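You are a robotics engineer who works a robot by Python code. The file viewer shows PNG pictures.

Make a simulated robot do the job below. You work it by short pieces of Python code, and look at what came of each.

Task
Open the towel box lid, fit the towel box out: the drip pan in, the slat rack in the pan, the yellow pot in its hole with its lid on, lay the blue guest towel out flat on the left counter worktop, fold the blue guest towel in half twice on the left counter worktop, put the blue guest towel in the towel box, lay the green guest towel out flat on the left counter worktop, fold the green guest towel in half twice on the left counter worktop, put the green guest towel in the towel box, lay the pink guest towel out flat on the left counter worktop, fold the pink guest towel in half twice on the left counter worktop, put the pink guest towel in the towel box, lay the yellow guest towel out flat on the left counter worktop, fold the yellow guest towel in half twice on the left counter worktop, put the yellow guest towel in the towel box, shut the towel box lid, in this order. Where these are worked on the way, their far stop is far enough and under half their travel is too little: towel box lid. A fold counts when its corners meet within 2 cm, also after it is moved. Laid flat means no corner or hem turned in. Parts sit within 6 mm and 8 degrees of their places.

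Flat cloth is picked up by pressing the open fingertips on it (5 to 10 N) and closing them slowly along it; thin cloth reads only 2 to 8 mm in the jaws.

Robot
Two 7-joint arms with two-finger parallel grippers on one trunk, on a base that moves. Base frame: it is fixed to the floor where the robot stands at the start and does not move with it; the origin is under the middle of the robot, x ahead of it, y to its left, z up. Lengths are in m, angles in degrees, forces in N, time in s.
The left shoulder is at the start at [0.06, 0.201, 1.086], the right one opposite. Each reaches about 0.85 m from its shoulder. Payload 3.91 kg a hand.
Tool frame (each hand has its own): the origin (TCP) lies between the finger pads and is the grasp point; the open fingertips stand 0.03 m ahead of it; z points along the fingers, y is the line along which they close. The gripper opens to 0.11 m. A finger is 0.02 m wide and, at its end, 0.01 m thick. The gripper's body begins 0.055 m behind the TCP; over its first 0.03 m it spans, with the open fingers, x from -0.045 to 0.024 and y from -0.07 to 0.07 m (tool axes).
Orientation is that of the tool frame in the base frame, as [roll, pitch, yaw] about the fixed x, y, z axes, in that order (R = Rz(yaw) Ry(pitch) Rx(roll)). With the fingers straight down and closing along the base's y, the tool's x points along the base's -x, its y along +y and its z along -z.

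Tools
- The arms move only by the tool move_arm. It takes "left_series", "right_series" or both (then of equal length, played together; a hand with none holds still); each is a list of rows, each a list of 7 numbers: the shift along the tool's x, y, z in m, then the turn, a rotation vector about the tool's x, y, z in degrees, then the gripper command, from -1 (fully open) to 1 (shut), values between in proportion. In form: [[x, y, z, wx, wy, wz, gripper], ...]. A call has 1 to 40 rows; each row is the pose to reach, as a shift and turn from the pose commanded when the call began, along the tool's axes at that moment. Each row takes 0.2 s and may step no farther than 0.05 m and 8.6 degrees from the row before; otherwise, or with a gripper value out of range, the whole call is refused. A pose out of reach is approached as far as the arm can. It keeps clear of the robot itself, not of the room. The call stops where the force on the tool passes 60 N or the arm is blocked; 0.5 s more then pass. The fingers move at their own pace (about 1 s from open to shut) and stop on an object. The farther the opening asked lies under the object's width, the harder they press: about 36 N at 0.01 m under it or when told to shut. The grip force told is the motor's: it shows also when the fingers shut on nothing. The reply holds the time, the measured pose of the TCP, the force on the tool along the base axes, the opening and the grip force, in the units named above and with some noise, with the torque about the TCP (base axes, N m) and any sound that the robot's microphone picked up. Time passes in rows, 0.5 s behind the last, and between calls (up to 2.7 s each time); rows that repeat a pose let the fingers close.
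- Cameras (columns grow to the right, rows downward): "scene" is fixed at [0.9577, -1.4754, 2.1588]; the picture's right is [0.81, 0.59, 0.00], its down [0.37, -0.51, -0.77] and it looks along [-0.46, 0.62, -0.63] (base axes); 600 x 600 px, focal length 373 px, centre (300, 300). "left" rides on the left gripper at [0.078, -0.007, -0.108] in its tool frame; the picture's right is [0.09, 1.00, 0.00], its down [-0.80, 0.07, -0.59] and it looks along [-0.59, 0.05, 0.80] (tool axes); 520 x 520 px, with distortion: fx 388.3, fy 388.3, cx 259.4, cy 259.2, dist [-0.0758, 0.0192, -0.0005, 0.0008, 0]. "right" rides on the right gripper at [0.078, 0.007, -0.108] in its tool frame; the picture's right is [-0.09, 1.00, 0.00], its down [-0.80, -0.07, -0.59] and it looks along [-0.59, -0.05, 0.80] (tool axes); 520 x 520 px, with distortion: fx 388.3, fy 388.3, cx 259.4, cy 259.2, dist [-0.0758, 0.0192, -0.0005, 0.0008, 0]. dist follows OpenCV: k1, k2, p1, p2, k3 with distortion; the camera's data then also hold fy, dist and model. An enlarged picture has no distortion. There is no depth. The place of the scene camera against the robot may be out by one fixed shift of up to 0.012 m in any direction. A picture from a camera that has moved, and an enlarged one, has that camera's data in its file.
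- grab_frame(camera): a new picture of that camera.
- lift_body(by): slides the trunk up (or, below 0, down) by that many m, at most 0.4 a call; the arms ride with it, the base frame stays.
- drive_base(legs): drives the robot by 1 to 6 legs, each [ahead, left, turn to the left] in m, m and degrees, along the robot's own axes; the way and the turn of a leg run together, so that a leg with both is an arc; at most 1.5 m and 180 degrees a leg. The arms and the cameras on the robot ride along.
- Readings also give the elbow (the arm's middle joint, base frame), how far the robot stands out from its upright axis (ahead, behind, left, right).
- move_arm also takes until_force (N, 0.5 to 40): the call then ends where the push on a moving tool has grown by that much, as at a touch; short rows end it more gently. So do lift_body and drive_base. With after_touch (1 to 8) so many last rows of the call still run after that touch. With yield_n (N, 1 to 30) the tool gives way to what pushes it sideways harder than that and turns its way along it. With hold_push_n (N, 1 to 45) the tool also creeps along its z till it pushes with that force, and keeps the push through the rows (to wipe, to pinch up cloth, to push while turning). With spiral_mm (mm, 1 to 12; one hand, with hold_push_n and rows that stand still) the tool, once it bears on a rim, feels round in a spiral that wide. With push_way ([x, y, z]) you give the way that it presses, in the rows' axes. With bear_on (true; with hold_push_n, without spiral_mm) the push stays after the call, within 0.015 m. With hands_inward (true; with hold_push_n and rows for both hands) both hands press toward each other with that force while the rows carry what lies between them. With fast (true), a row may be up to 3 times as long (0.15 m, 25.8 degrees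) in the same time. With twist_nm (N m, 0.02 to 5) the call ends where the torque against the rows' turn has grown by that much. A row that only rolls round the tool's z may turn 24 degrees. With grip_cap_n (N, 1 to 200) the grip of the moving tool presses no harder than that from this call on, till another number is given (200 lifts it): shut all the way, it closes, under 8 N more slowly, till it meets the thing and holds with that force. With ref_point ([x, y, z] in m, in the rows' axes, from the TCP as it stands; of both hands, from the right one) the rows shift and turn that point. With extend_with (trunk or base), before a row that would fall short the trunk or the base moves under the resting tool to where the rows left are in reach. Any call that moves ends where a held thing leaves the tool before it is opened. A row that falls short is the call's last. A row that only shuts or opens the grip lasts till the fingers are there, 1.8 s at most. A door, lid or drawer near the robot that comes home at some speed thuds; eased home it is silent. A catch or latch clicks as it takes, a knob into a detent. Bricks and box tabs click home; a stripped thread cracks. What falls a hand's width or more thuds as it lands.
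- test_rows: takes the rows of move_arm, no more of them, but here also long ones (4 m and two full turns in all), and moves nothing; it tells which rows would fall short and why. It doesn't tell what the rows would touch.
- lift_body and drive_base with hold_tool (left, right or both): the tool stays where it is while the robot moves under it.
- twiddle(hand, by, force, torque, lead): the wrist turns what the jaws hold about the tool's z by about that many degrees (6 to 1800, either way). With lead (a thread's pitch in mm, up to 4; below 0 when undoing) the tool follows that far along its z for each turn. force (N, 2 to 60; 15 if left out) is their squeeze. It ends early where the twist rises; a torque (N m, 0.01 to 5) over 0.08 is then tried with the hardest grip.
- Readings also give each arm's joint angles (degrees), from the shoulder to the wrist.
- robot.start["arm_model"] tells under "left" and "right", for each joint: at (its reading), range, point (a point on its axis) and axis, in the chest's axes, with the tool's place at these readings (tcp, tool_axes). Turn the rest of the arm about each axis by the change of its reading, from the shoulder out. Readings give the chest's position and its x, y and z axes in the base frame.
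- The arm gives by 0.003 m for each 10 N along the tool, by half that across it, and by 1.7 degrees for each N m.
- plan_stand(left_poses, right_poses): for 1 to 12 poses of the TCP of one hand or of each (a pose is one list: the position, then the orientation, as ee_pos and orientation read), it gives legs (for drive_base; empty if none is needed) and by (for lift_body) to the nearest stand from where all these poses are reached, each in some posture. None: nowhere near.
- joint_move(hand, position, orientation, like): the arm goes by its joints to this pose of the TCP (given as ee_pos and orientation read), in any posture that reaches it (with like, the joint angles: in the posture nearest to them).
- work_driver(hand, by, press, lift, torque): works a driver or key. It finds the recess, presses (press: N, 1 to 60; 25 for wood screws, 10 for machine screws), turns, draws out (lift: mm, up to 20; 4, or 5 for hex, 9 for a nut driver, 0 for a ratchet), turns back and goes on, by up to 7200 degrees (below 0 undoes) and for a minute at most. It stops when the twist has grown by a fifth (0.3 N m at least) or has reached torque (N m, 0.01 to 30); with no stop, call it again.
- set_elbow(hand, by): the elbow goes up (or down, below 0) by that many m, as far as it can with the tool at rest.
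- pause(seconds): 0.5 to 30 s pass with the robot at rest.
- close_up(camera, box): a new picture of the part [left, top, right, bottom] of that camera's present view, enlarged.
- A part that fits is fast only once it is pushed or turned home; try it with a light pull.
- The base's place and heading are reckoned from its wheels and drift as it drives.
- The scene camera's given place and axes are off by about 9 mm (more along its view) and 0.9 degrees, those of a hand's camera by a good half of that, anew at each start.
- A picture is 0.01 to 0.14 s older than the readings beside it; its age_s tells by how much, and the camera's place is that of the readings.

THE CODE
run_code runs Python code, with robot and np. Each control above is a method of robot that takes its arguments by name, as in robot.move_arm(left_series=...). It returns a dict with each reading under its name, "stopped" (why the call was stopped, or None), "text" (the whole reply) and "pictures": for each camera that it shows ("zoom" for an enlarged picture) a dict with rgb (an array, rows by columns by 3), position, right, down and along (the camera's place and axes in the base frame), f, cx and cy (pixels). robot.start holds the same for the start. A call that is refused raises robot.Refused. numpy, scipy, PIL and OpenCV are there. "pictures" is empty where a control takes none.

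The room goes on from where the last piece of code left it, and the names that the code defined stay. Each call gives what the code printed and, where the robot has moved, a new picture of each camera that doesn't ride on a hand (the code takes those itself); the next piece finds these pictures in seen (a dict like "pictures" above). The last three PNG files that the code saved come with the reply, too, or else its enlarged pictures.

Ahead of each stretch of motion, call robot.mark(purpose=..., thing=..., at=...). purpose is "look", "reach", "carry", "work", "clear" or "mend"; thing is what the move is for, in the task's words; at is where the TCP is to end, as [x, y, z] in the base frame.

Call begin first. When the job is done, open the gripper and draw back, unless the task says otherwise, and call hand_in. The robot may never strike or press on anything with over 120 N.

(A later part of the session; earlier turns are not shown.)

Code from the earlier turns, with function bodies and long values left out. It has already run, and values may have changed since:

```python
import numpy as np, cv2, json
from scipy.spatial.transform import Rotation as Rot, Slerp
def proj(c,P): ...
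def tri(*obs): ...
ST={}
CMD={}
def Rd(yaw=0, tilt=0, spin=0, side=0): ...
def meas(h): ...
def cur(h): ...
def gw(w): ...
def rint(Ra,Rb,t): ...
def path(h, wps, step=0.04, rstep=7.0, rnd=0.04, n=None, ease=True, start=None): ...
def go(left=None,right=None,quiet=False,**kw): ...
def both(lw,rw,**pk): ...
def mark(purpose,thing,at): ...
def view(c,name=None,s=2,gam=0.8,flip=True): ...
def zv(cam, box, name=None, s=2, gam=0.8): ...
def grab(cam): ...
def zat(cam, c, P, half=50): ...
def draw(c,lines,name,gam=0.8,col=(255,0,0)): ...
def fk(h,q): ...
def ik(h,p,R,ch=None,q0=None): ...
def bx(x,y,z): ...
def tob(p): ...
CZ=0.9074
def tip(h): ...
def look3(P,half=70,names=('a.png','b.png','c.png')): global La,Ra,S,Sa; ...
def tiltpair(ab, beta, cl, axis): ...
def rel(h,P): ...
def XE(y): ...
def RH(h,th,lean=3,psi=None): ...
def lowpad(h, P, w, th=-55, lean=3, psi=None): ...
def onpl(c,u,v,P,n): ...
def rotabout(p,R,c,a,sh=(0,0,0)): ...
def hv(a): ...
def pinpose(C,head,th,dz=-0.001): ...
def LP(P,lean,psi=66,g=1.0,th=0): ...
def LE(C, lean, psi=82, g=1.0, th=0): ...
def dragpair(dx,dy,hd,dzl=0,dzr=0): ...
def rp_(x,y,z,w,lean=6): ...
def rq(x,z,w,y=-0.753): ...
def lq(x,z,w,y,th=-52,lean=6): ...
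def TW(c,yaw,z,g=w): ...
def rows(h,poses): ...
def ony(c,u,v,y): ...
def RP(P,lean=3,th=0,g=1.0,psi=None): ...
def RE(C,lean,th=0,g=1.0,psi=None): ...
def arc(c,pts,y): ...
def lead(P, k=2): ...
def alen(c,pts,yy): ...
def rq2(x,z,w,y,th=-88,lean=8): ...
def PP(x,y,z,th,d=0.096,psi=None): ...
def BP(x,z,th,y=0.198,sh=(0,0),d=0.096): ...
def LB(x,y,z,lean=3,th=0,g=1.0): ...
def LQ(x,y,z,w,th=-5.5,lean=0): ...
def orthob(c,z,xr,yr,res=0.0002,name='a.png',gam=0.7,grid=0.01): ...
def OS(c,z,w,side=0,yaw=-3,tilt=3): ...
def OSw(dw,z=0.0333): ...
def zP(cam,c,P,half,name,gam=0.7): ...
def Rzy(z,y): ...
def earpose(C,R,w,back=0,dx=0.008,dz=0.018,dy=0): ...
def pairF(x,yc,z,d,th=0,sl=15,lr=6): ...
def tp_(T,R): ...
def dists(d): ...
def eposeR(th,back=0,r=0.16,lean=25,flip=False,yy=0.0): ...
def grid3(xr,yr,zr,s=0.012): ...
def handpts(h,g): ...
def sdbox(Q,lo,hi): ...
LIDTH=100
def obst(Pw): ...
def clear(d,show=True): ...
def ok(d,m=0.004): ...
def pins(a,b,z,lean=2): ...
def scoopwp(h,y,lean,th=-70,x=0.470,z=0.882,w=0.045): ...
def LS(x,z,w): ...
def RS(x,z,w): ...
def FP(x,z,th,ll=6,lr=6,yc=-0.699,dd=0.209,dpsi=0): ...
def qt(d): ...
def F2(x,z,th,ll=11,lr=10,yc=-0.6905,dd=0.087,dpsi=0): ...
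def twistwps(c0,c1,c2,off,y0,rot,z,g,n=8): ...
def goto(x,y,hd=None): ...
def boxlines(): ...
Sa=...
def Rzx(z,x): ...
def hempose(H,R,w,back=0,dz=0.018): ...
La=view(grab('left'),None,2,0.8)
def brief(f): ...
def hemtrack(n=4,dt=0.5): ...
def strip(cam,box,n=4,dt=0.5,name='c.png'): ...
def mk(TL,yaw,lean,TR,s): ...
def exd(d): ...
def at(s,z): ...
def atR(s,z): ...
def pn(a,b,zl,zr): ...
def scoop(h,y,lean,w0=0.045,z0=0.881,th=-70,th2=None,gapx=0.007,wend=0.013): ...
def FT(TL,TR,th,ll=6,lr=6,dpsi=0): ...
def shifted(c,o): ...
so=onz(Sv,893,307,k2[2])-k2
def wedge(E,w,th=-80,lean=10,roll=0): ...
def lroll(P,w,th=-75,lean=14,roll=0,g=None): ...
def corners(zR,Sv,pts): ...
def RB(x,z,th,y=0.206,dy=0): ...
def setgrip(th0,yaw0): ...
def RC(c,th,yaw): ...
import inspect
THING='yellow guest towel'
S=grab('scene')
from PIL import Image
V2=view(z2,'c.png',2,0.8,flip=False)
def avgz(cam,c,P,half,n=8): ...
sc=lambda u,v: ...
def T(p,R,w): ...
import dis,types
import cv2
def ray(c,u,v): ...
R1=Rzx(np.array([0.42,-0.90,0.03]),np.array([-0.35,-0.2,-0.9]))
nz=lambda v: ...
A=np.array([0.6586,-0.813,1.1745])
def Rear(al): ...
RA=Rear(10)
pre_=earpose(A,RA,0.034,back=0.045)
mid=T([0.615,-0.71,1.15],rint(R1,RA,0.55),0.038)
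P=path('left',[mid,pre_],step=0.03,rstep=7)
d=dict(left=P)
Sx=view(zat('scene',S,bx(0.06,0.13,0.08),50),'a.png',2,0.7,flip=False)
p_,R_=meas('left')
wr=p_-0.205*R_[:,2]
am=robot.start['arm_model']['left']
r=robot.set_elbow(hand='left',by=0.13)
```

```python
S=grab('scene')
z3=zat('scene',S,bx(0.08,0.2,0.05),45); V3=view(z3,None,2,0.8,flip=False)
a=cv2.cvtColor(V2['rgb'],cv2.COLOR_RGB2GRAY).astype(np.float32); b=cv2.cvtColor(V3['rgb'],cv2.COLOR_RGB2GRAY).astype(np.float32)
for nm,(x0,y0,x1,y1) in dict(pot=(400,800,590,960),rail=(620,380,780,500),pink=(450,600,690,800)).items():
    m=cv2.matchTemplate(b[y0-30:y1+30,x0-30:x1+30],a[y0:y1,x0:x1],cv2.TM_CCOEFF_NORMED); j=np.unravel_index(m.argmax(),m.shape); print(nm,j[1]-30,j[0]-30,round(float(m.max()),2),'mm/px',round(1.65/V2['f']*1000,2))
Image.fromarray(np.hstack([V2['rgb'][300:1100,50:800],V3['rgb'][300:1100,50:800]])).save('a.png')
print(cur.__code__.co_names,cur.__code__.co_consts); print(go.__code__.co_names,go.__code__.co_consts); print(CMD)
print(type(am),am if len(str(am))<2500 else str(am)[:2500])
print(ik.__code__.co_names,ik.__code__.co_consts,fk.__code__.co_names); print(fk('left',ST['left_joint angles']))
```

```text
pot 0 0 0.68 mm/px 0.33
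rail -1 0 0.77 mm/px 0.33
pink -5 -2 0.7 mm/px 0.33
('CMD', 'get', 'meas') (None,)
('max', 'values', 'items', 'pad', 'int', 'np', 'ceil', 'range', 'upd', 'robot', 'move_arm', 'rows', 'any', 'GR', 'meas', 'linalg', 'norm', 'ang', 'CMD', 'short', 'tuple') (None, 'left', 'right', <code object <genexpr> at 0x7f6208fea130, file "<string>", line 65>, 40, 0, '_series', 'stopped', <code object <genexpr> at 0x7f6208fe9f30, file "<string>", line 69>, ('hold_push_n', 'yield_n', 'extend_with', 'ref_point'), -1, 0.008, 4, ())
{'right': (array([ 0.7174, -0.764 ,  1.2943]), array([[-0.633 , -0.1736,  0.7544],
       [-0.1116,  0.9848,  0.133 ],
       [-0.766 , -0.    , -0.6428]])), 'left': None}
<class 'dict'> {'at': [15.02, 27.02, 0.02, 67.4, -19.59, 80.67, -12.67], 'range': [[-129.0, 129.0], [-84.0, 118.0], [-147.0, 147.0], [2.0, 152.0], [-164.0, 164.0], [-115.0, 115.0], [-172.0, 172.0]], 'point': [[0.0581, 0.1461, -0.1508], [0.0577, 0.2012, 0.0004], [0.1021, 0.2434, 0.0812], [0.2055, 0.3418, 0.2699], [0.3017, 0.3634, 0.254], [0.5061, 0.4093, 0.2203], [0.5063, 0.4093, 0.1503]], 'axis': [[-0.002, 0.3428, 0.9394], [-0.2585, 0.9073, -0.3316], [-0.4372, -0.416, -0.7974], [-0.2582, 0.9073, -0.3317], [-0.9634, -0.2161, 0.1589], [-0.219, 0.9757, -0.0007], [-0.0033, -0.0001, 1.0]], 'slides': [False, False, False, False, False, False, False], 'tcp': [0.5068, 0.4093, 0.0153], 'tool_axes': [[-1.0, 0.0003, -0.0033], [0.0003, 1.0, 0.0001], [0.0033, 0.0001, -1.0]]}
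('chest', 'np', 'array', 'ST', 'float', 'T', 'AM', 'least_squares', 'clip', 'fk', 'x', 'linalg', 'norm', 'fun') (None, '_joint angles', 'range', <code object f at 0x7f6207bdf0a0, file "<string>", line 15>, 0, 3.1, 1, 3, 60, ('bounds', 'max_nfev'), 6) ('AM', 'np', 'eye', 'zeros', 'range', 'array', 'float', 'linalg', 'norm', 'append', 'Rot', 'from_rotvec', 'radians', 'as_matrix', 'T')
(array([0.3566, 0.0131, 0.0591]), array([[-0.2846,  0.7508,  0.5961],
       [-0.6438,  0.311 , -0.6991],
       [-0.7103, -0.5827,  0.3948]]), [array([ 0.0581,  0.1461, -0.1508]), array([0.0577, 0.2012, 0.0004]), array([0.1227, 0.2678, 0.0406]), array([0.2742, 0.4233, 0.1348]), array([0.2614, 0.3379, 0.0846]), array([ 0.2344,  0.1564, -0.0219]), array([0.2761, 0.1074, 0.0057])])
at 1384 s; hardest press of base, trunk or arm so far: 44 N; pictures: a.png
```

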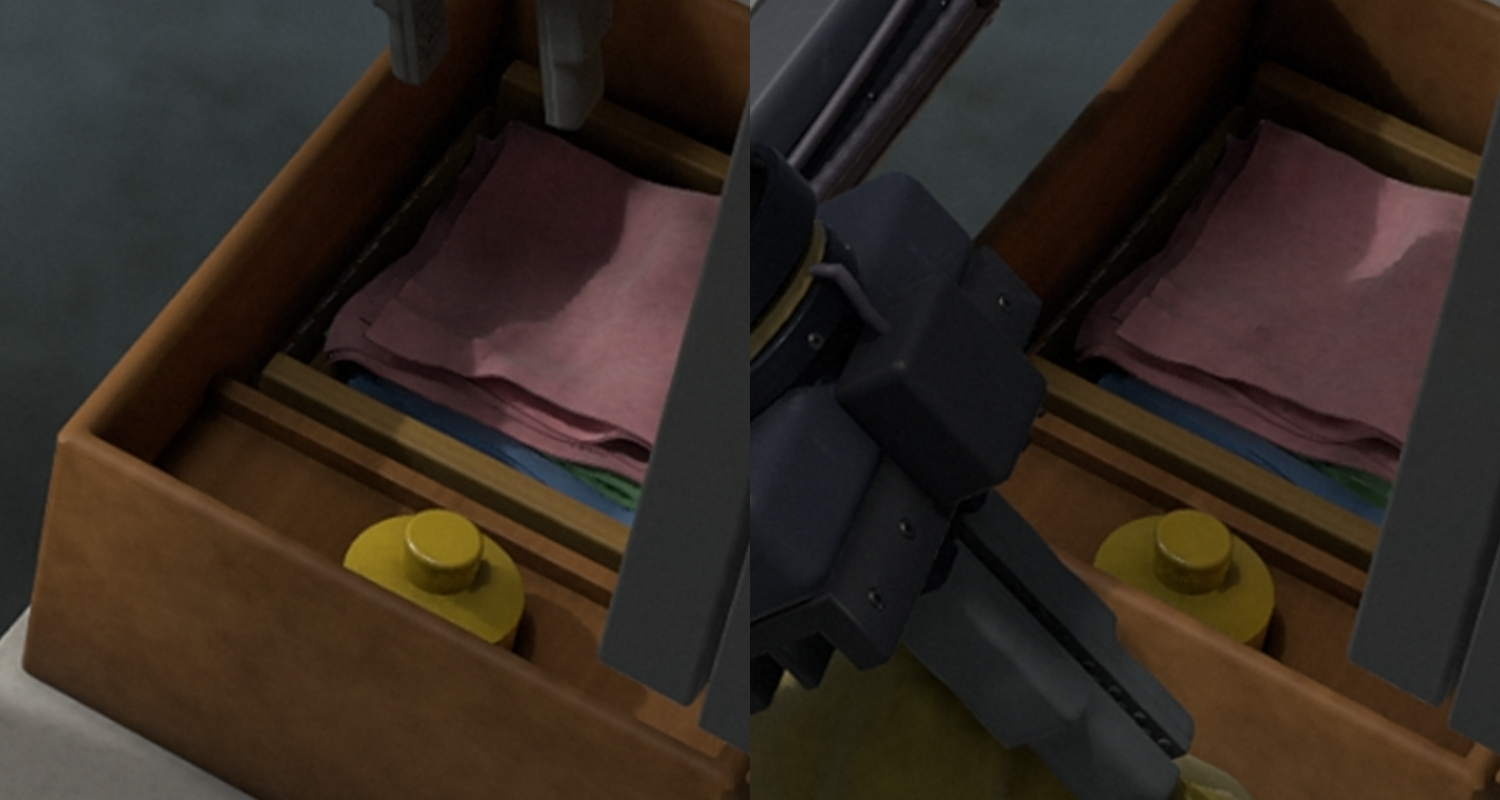

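```python
def chestF():
    return np.array(ST['chest position']),np.array(ST['chest axes']).T
def armtrace(h,P,q0=None,k=0.0,qm=None):
    c0,Rc=chestF(); q=np.array(ST[h+'_joint angles'] if q0 is None else q0,float); out=[]
    rng=np.array(robot.start['arm_model'][h]['range'])
    if qm is None: qm=rng.mean(1)
    for p,R,g in P:
        pt=Rc.T@(p-c0); Rt=Rc.T@R
        for it in range(6):
            p1,R1_,pts=fk(h,q); e=np.r_[pt-p1,Rot.from_matrix(Rt@R1_.T).as_rotvec()]
            J=np.zeros((6,7))
            for i in range(7):
                dq=q.copy(); dq[i]+=0.05; p2,R2,_=fk(h,dq); J[:,i]=np.r_[p2-p1,Rot.from_matrix(R2@R1_.T).as_rotvec()]/np.radians(0.05)
            Jp=np.linalg.pinv(J); st=Jp@e
            if it==0: st=st+(np.eye(7)-Jp@J)@(k*np.radians(qm-q))
            q=np.clip(q+np.degrees(st)*(0.5 if it<2 else 1),rng[:,0],rng[:,1])
        pts=fk(h,q)[2]; out.append((q.copy(),c0+Rc@pts[3],c0+Rc@pts[5]))
    return out
q0=[84.6,70.4,109.4,135.5,-36.4,16.9,-13.0]
pm,Rm=meas('left')
for k in (0,0.1,0.3):
    tr=armtrace('left',P[:5]+[(pm,Rm,0)],q0,k); print(k,np.round(tr[-1][0],0),np.round(tr[-1][1],3))
print([np.round(x[0],3) for x in P])
```

```text
0 [ 51.  77.  71. 147. -39. -51. -28.] [ 0.527 -0.239  1.069]
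0.1 [ 50.  76.  70. 147. -39. -52. -27.] [ 0.528 -0.24   1.078]
0.3 [ 49.  72.  68. 147. -41. -54. -23.] [ 0.53  -0.242  1.098]
[array([ 0.613, -0.606,  1.167]), array([ 0.609, -0.629,  1.159]), array([ 0.605, -0.651,  1.151]), array([ 0.602, -0.674,  1.145]), array([ 0.603, -0.698,  1.142]), array([ 0.608, -0.724,  1.142]), array([ 0.615, -0.75 ,  1.144]), array([ 0.62 , -0.769,  1.145]), array([ 0.623, -0.778,  1.146])]
at 1384 s; hardest press of base, trunk or arm so far: 44 N; pictures: none, as the robot has not moved
```

```python
def dbox(p,lo,hi): return np.linalg.norm(np.maximum(np.maximum(np.array(lo)-p,p-np.array(hi)),0))
def elb(d,show=True):
    okk=True
    for h in ('left','right'):
        if d.get(h) is None: continue
        tr=armtrace(h,d[h],k=0.15); best=(9,None,None)
        for i,(q,el,wr) in enumerate(tr):
            for s in np.linspace(0,1,7):
                p=el+(wr-el)*s; rad=0.075 if s==0 else 0.055
                pb=tob(p)
                for nm,dd in (('box',dbox(pb,(0,0,0),(0.22,0.31,0.11))),('lid',dbox(pb,(0.22,0,0.11),(0.275,0.31,0.335)) if LIDTH>80 else 9),('counter',dbox(p,(0.52,-3,0),(2,-0.15,CZ))),('cab',dbox(p,(0.82,-3,1.47),(2,1,3)))):
                    if dd-rad<best[0]: best=(dd-rad,nm,i)
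        if show: print(h,'arm clear %.0f mm (%s, row %d)'%(best[0]*1000,best[1],best[2]),'q end',np.round(tr[-1][0],0),'elbow',np.round(tr[-1][1],3))
        okk=okk and best[0]>0.005
    return okk
up_=np.array([0,0,0.08]); A2=A+up_
pre_=earpose(A2,RA,0.034,back=0.045); fin=earpose(A2,RA,0.03)
pr_,Rr_=cur('right')
d=both([pre_],[(pr_+up_,Rr_,1.0)],step=0.02,rstep=6); print(len(d['left']))
ok(d); elb(dict(left=d['left']+[fin],right=d['right']))
```

```text
Traceback (most recent call last):
  File "code705", line 19, in <module>
    d=both([pre_],[(pr_+up_,Rr_,1.0)],step=0.02,rstep=6); print(len(d['left']))
TypeError: 'numpy.ndarray' object is not callable
at 1384 s; hardest press of base, trunk or arm so far: 44 N; pictures: none, as the robot has not moved
```

```python
def audit():
    G=globals(); bad={}
    def walk(co,n):
        for ins in dis.get_instructions(co):
            if ins.opname=='LOAD_GLOBAL' and 'NULL' in ins.argrepr and ins.argval in G and not callable(G[ins.argval]): bad.setdefault(ins.argval,set()).add(n)
        for k in co.co_consts:
            if isinstance(k,types.CodeType): walk(k,n)
    for n,f in list(G.items()):
        if isinstance(f,types.FunctionType): walk(f.__code__,n)
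    return bad
print(audit()); print(type(both),type(path),type(len),type(earpose),type(cur))
```

```text
{'Rm': {'meas'}}
<class 'function'> <class 'function'> <class 'builtin_function_or_method'> <class 'function'> <class 'function'>
at 1384 s; hardest press of base, trunk or arm so far: 44 N; pictures: none, as the robot has not moved
```

```python
dis.dis(meas)
_R=Rm
def Rm(o): return Rot.from_euler('xyz',o,degrees=True).as_matrix()
print(np.abs(meas('left')[1]-_R).max(),audit())
KEEP={n:f for n,f in globals().items() if isinstance(f,types.FunctionType)}
d=both([pre_],[(pr_+up_,Rr_,1.0)],step=0.02,rstep=6); print(len(d['left']))
ok(d); elb(dict(left=d['left']+[fin],right=d['right']))
```

```text
18           RESUME                   0
              LOAD_GLOBAL              0 (np)
              LOAD_ATTR                3 (array + NULL|self)
              LOAD_GLOBAL              4 (ST)
              LOAD_FAST                0 (h)
              LOAD_CONST               1 ('_ee_pos')
              BINARY_OP                0 (+)
              BINARY_SUBSCR
              LOAD_GLOBAL              6 (float)
              CALL                     2
              LOAD_GLOBAL              9 (Rm + NULL)
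              LOAD_GLOBAL              4 (ST)
              LOAD_FAST                0 (h)
              LOAD_CONST               2 ('_orientation')
              BINARY_OP                0 (+)
              BINARY_SUBSCR
              CALL                     1
              BUILD_TUPLE              2
              RETURN_VALUE
0.0 {}
8
clearance mm: all over 25
every row is in reach
left arm clear 37 mm (box, row 0) q end [  3.  55.  58. 126. -17. -88.  -1.] elbow [ 0.587 -0.426  1.264]
right arm clear 202 mm (cab, row 4) q end [-98.  23. -78.  77.  -4.  56.  10.] elbow [ 0.277 -0.886  1.423]
at 1384 s; hardest press of base, trunk or arm so far: 44 N; pictures: scene
```

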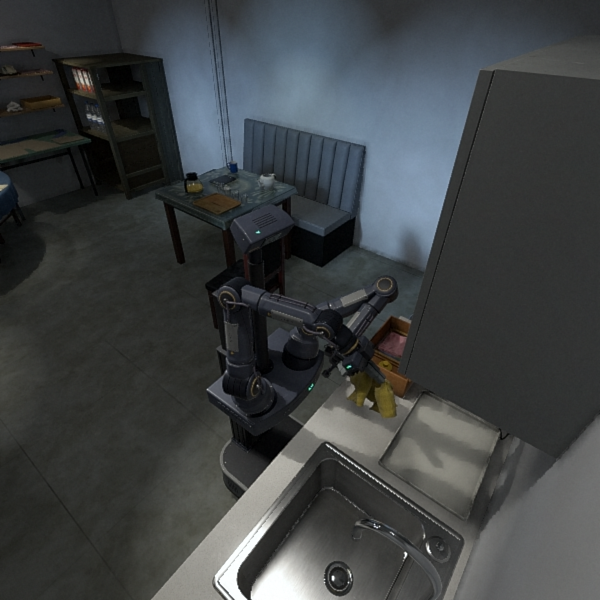

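```python
mark('reach',THING,fin[0])
r=go(**d); print(ST['left_elbow']); look3(np.array([0.68,-0.80,1.27]),35)
```

```text
t=1386.6 stop=None
 l p=[0.6227, -0.7791, 1.2259] o=[-50.8, 26.4, -106.1] F=[0.2, 1.2, 0.7] M=[0.14, 0.03, -0.11] w=0.0356 gf=0.1 q=[10.0, 66.0, 65.1, 134.5, -24.3, -91.4, -14.1]
 r p=[0.7167, -0.7644, 1.3742] o=[179.7, 49.9, -170.1] F=[1.0, 0.4, -0.8] M=[-0.04, 0.05, 0.0] w=0.0032 gf=36.0 q=[-101.1, 30.9, -92.1, 77.1, 12.8, 56.8, -1.4]
  >> left joints allow a turn about the tool's z of: [240.0, -230.0] | right joints allow a turn about the tool's z of: [70.0, -190.0] | hardest press of base, trunk or arm so far: 44 N | stops so far: 1
[0.618, -0.412, 1.197]
at 1387 s; hardest press of base, trunk or arm so far: 44 N; pictures: scene, a.png, b.png, c.png
```

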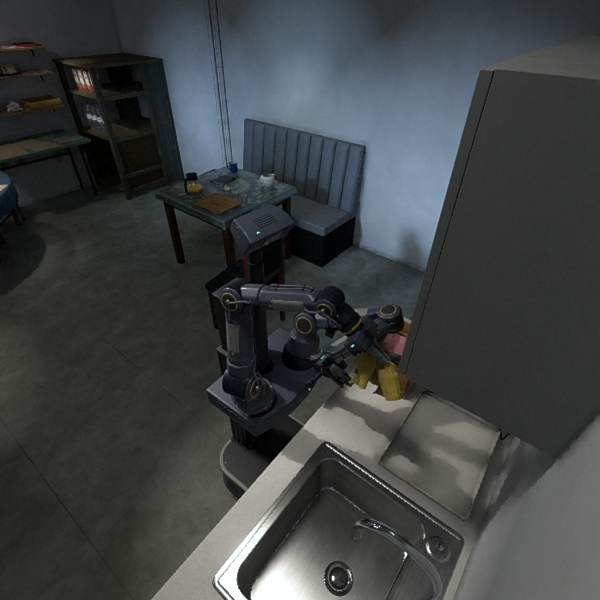

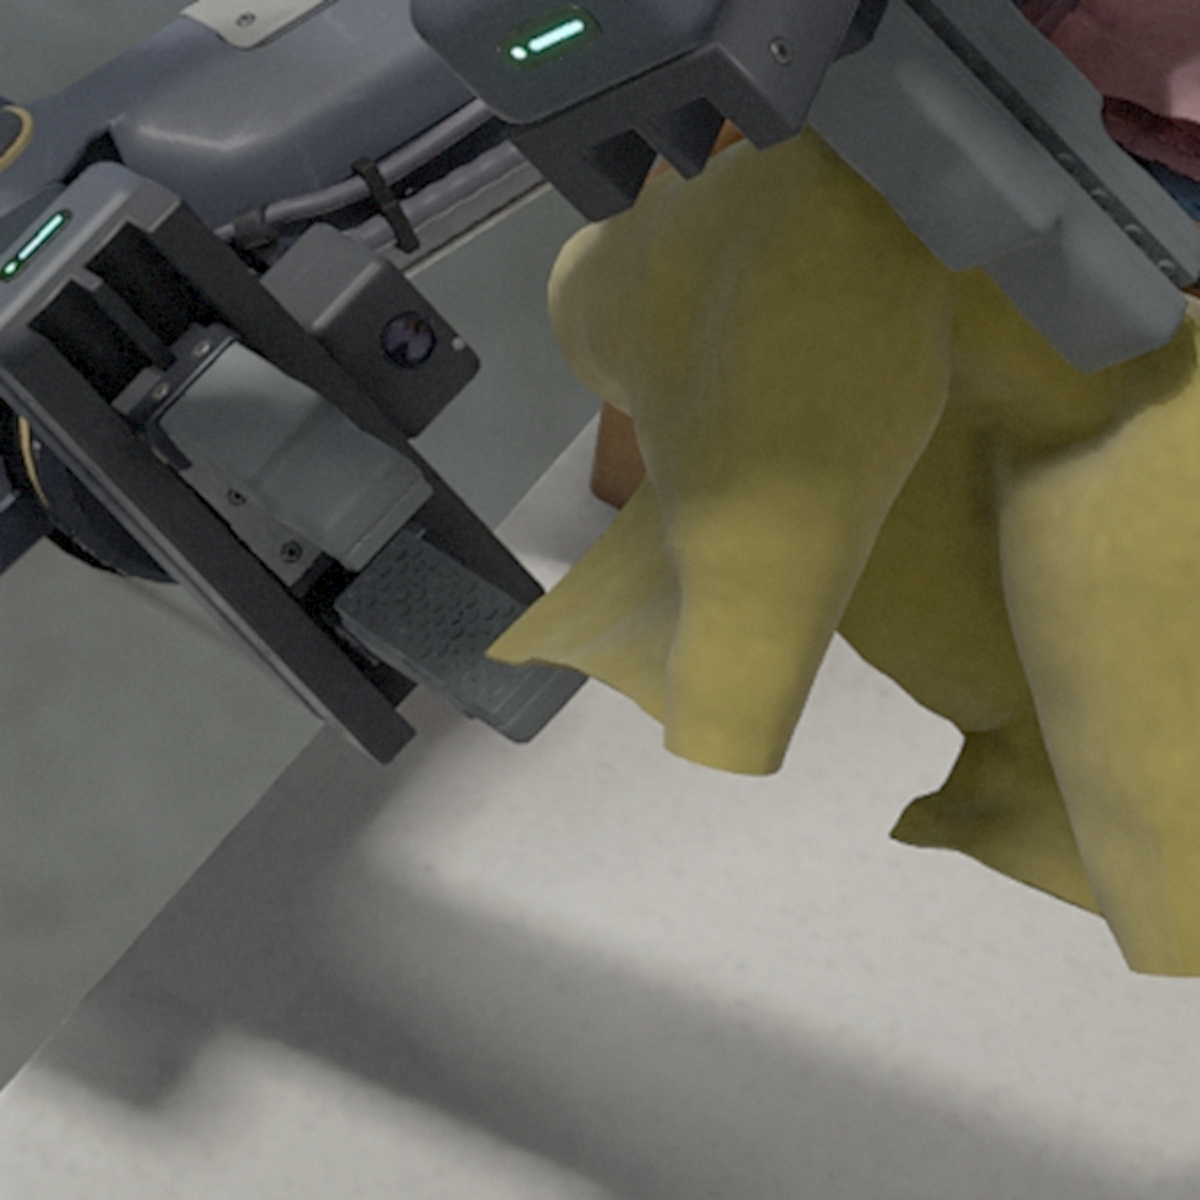

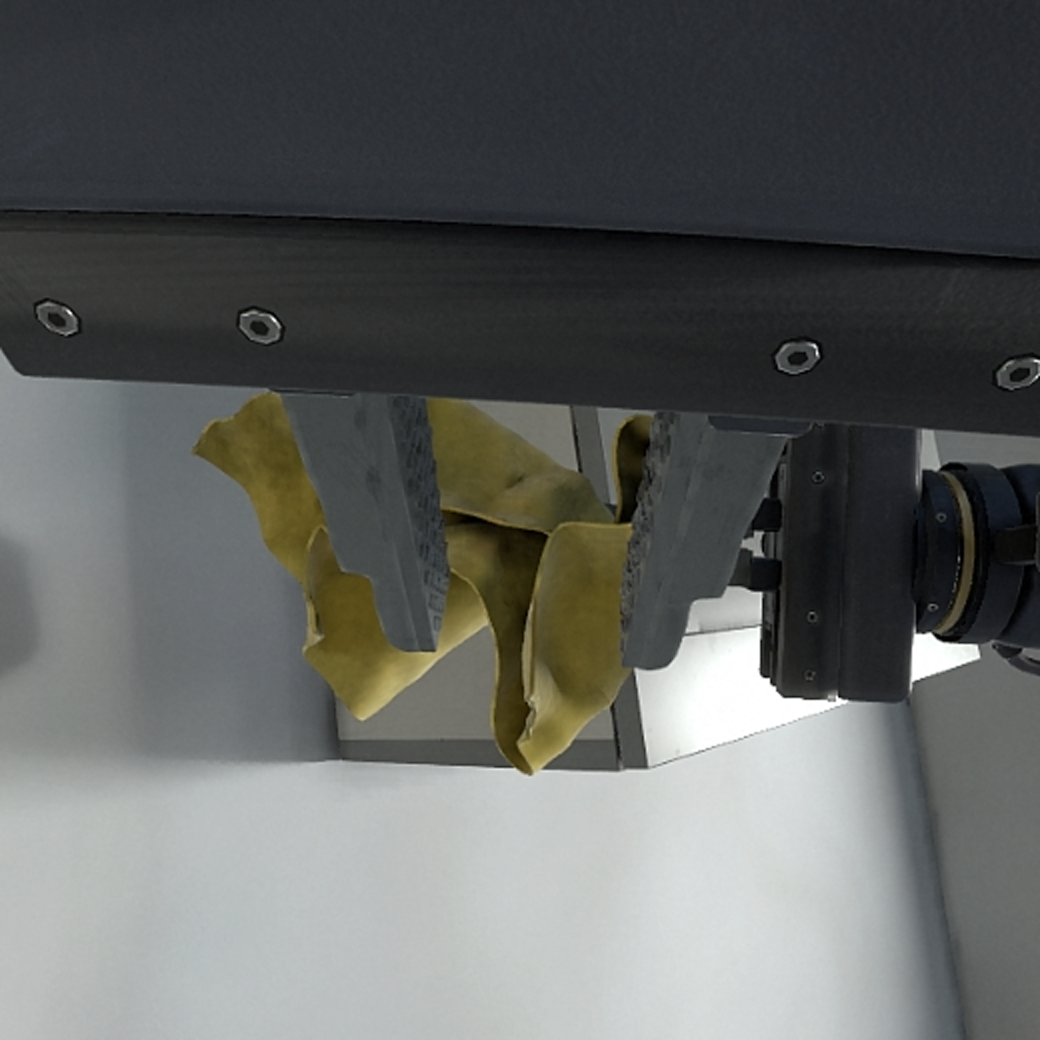

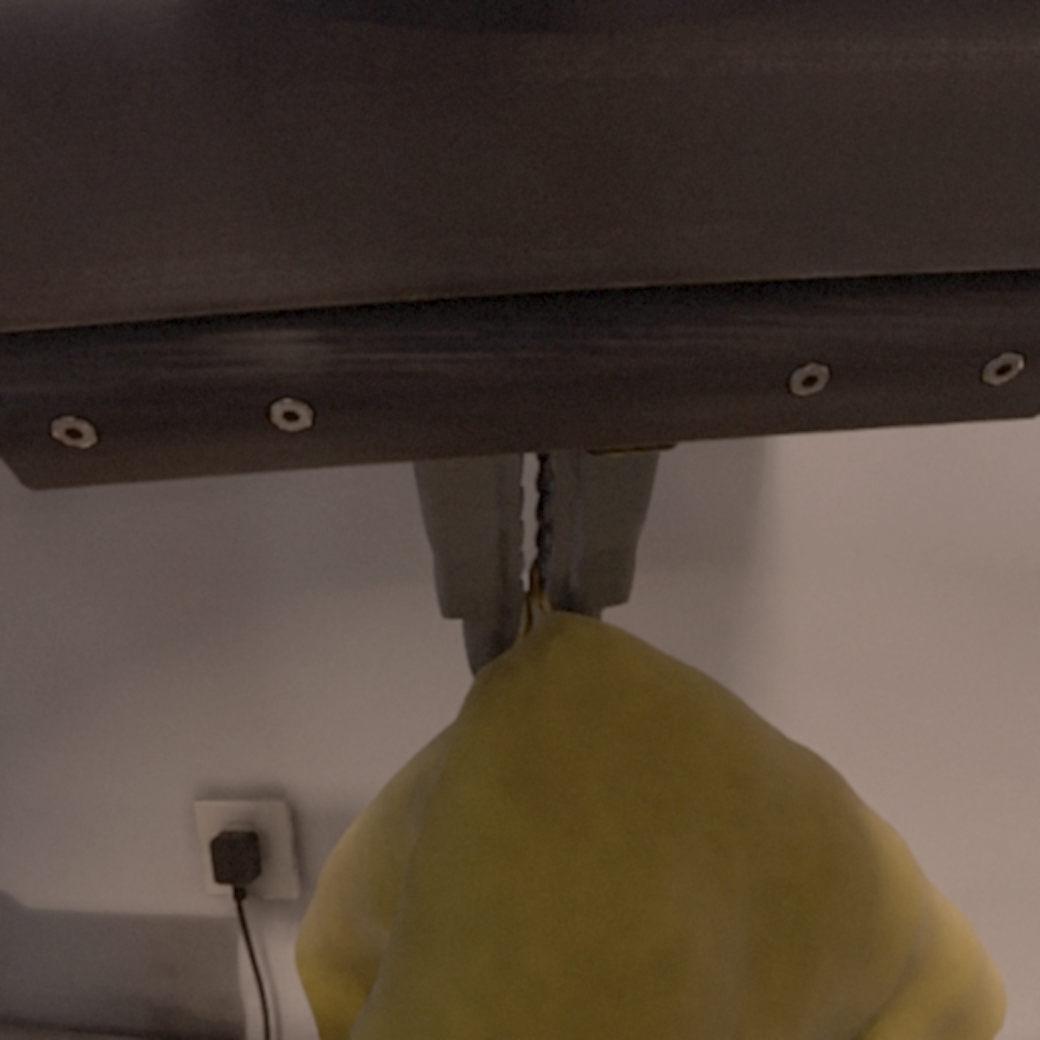

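```python
zL=zv('left',(460,560,660,760),'b.png',2,0.8)
Ss=shifted(Sa,so)
for uv in ((526,708),(530,720),(526,695)):
    A3,res=tri((La,*uv),(Ss,486,655)); print(A3,res,rel('left',A3))
print(proj(La,A2),proj(Ss,A2))
```

```text
[ 0.6599 -0.8136  1.256 ] [0.0017, 0.0017] [ 7.1 -0.1 28.5]
[ 0.6612 -0.8163  1.2588] [0.0023, 0.0023] [ 7.8 -1.6 32.3]
[ 0.6586 -0.811   1.254 ] [0.0007, 0.0007] [ 6.1  0.7 25.3]
[530.3335 701.3036] [480.8369 664.6256]
at 1387 s; hardest press of base, trunk or arm so far: 44 N; pictures: b.png
```

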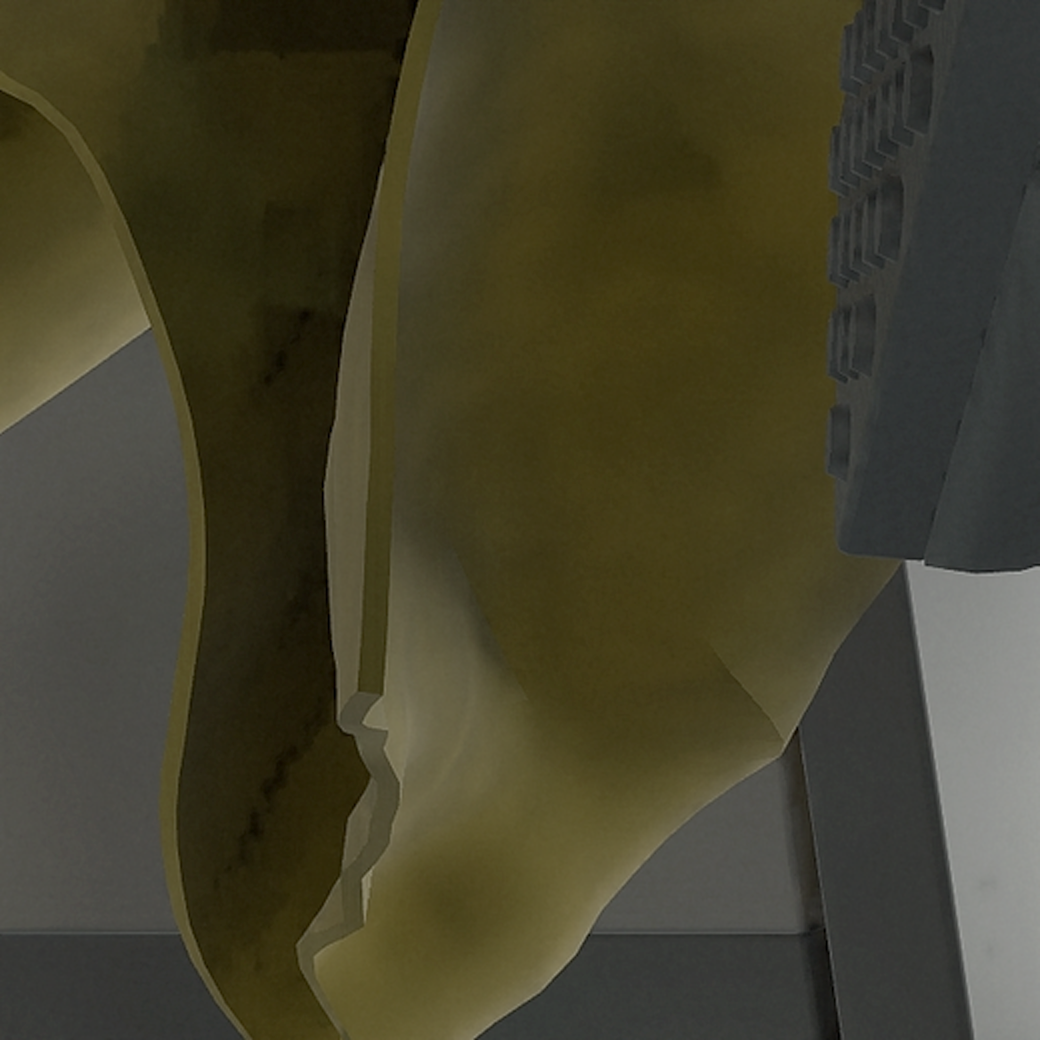

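```python
A3,res=tri((zL,370,695),(Ss,486,655)); print(rel('left',A3),res)
fin=earpose(A3,RA,0.024,dx=0.008,dz=0.019)
P=path('left',[fin],step=0.015); P=P+[(P[-1][0],P[-1][1],1.0)]
d=dict(left=P)
if ok(d) and elb(d):
    r=go(**d); print(ST['left_elbow']); look3(np.array([0.68,-0.80,1.27]),35)
```

```text
[ 5.8  0.2 25.7] [0.0002, 0.0002]
clearance mm: all over 25
every row is in reach
left arm clear 80 mm (lid, row 0) q end [  4.  55.  58. 127. -17. -87.  -1.] elbow [ 0.587 -0.424  1.264]
t=1389.4 stop=None
 l p=[0.6525, -0.7995, 1.2518] o=[-50.6, 26.6, -105.9] F=[-0.1, 1.2, 0.9] M=[0.15, 0.07, -0.09] w=0.0018 gf=35.6 q=[9.0, 63.9, 67.6, 126.9, -21.0, -84.1, -12.2]
  >> left joints allow a turn about the tool's z of: [240.0, -240.0] | hardest press of base, trunk or arm so far: 44 N | stops so far: 1
[0.614, -0.413, 1.209]
at 1389 s; hardest press of base, trunk or arm so far: 44 N; pictures: scene, a.png, b.png, c.png
```

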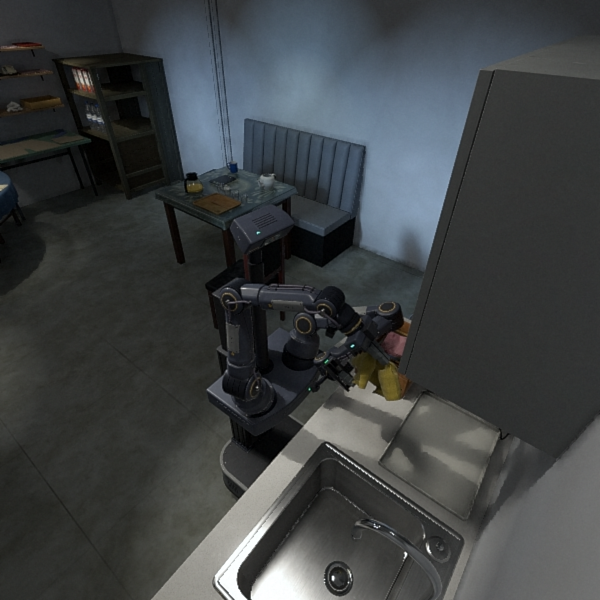

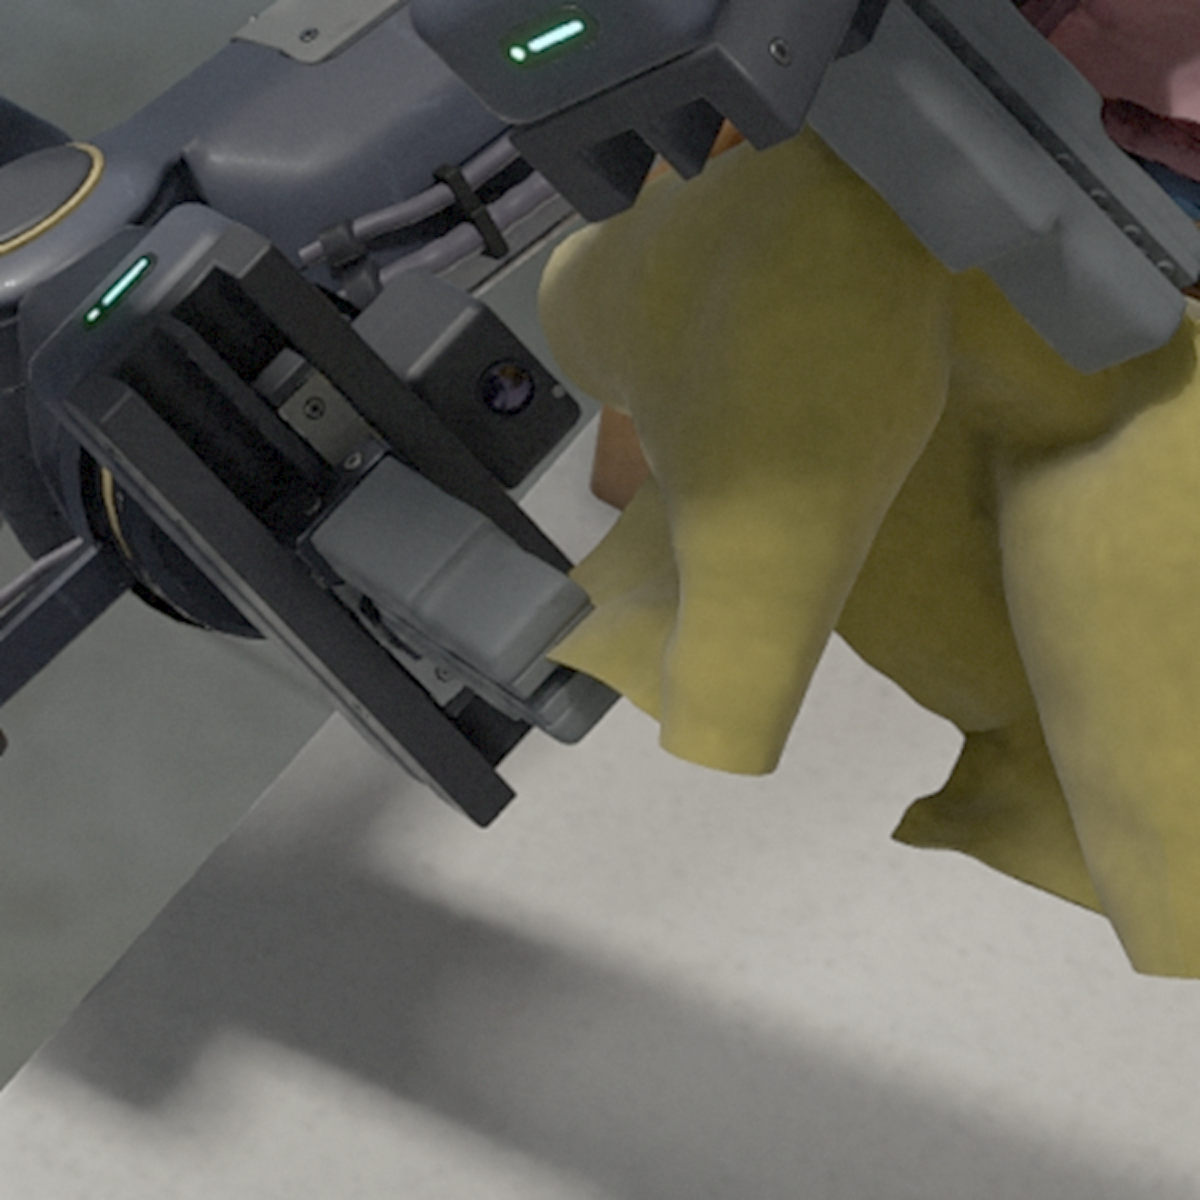

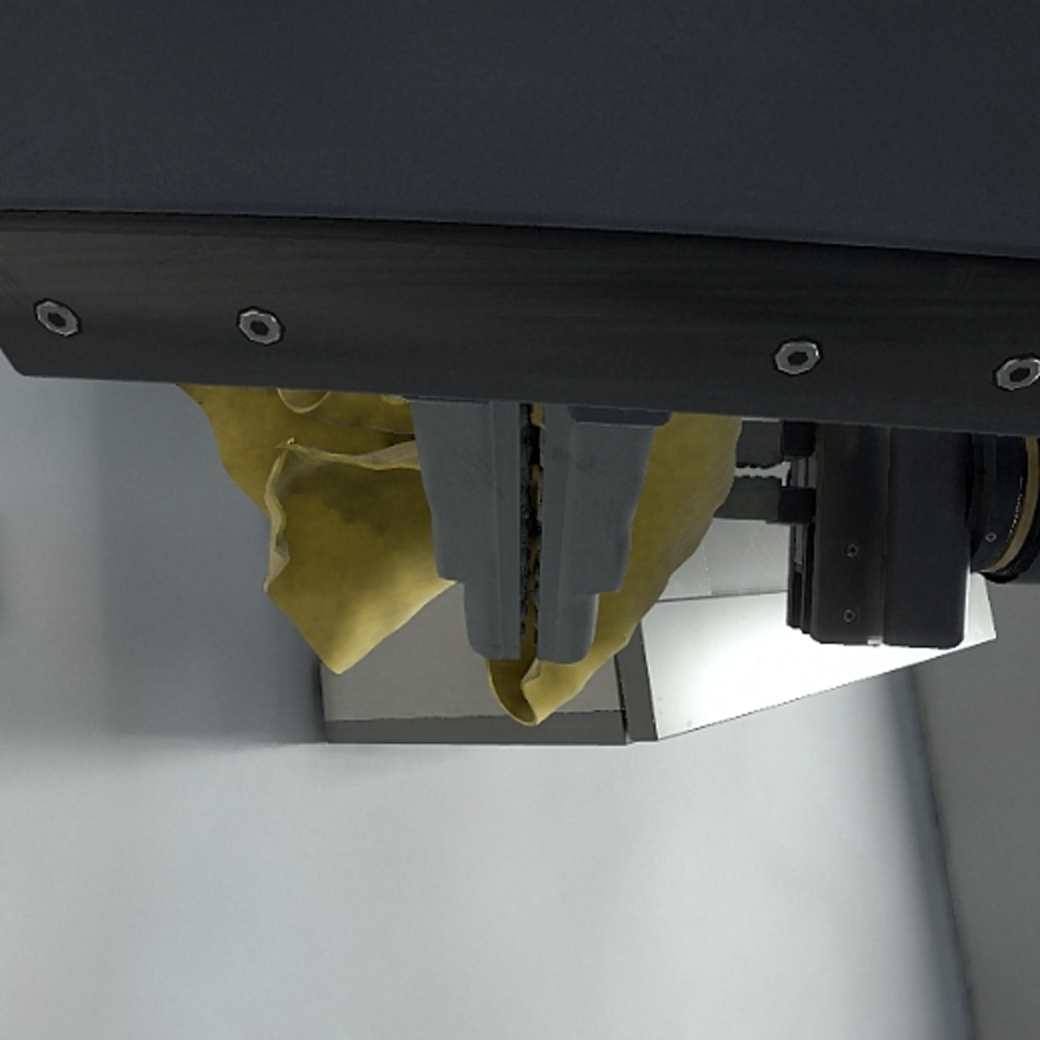

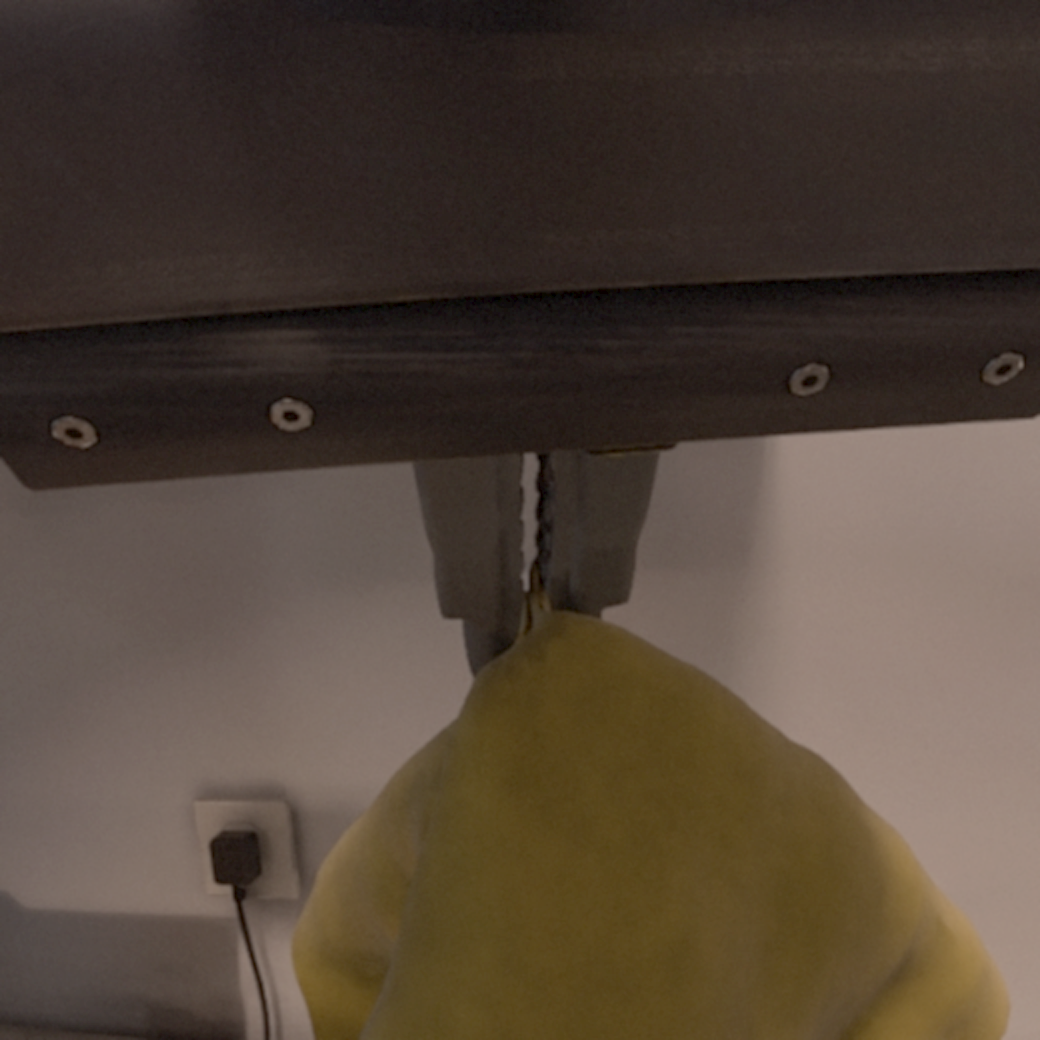

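```python
def elb(d,show=True):
    okk=True
    for h in ('left','right'):
        if d.get(h) is None: continue
        best=(9,None,None); ends=[]
        for kk in (0.0,0.12):
            tr=armtrace(h,d[h],k=kk); ends.append(np.round(tr[-1][1],2))
            for i,(q,el,wr) in enumerate(tr):
                for s in np.linspace(0,1,7):
                    p=el+(wr-el)*s; rad=0.075 if s==0 else 0.055
                    pb=tob(p)
                    for nm,dd in (('box',dbox(pb,(0,0,0),(0.22,0.31,0.11))),('lid',dbox(pb,(0.22,0,0.11),(0.275,0.31,0.335)) if LIDTH>80 else 9),('counter',dbox(p,(0.52,-3,0),(2,-0.15,CZ))),('cab',dbox(p,(0.82,-3,1.47),(2,1,3)))):
                        if dd-rad<best[0]: best=(dd-rad,nm,i)
        if show: print(h,'arm clear %.0f mm (%s, row %d)'%(best[0]*1000,best[1],best[2]),'q end',np.round(tr[-1][0],0),'elbow',ends)
        okk=okk and best[0]>0.005
    return okk
SPH=[((0,0,0.02),0.02),((0,0,-0.02),0.025),((-0.01,0.04,-0.08),0.04),((-0.01,-0.04,-0.08),0.04),((0,0,-0.14),0.045),((0,0,-0.205),0.055),((0.08,0,-0.115),0.025)]
def hh(d):
    n=max(len(v) for v in d.values() if v is not None); best=(9,0)
    for i in range(n):
        ps=[]
        for h in ('left','right'):
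            p,R=(d[h][min(i,len(d[h])-1)][:2] if d.get(h) else cur(h)); ps.append([(p+R@np.array(c),r) for c,r in SPH])
        m=min(np.linalg.norm(a-b)-ra-rb for a,ra in ps[0] for b,rb in ps[1])
        if m<best[0]: best=(m,i)
    print('hands apart %.0f mm (row %d)'%(best[0]*1000,best[1])); return best[0]>0.005
RLf=Rzx(nz([0.22,-0.03,-0.97]),np.array([0.26,0.96,0.0]))
lw=[T([0.68,-0.765,1.265],rint(RA,R1,0.7),None),T([0.685,-0.715,1.275],Rd(-58,62,0),None),T([0.69,-0.695,1.283],Rd(-75,28,0),None),T([0.69,-0.69,1.285],RLf,None)]
rw=[T([0.735,-0.785,1.378],Rd(10,50,0),0.05),T([0.70,-0.875,1.37],Rd(25,55,0),0.04),T([0.645,-0.875,1.25],Rd(42,65,0),0.035),T([0.625,-0.815,1.125],Rd(52,72,0),0.03)]
d=both(lw,rw,step=0.025,rstep=7.5,rnd=0.04)
pl,Rl=cur('left'); pr_,Rr_=cur('right')
d=dict(left=[(pl,Rl,1.0)]+d['left'],right=[(pr_,Rr_,gw(0.03))]+[(p,R,gw(0.05) if i<5 else g) for i,(p,R,g) in enumerate(d['right'])])
print(len(d['left'])); print(ok(d),elb(d),hh(d))
```

```text
25
clearance mm: all over 25
every row is in reach
left arm clear 79 mm (lid, row 0) q end [-19.  30.  44.  57. -43. 106. -55.] elbow [array([ 0.51, -0.45,  1.35]), array([ 0.47, -0.46,  1.38])]
right arm clear 202 mm (cab, row 0) q end [ -96.   17. -117.  137.   85.   65. -133.] elbow [array([ 0.26, -0.98,  1.41]), array([ 0.28, -0.92,  1.42])]
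hands apart 86 mm (row 0)
True True True
at 1389 s; hardest press of base, trunk or arm so far: 44 N; pictures: scene
```

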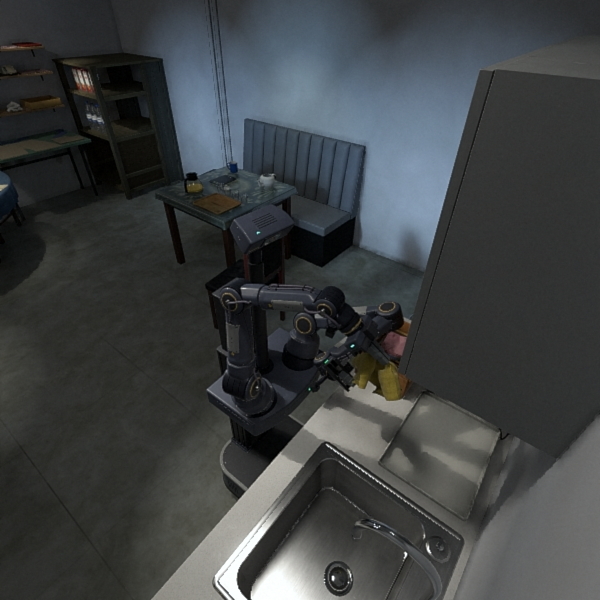

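```python
mark('carry',THING,lw[-1][0])
r=go(**d); print(ST['left_elbow'],ST['right_elbow']); look3(np.array([0.69,-0.69,1.14]),55)
```

```text
t=1396.2 stop=None
 l p=[0.6827, -0.6896, 1.3139] o=[167.4, -1.4, 75.1] F=[0.3, 0.0, 0.3] M=[-0.02, 0.04, 0.06] w=0.0018 gf=36.1 q=[-13.4, 33.3, 57.8, 57.9, -49.7, 109.8, -50.8]
 r p=[0.6061, -0.8384, 1.1344] o=[179.4, 71.9, -128.5] F=[0.3, 0.3, -0.8] M=[0.05, -0.03, 0.02] w=0.0292 gf=0.1 q=[-102.1, 15.5, -122.3, 137.3, 83.7, 62.5, -132.7]
  >> left joints allow a turn about the tool's z of: [120.0, -230.0] | right joints allow a turn about the tool's z of: [300.0, -40.0] | hardest press of base, trunk or arm so far: 44 N | stops so far: 1
[0.493, -0.448, 1.366] [0.276, -0.929, 1.422]
at 1397 s; hardest press of base, trunk or arm so far: 44 N; pictures: scene, a.png, b.png, c.png
```

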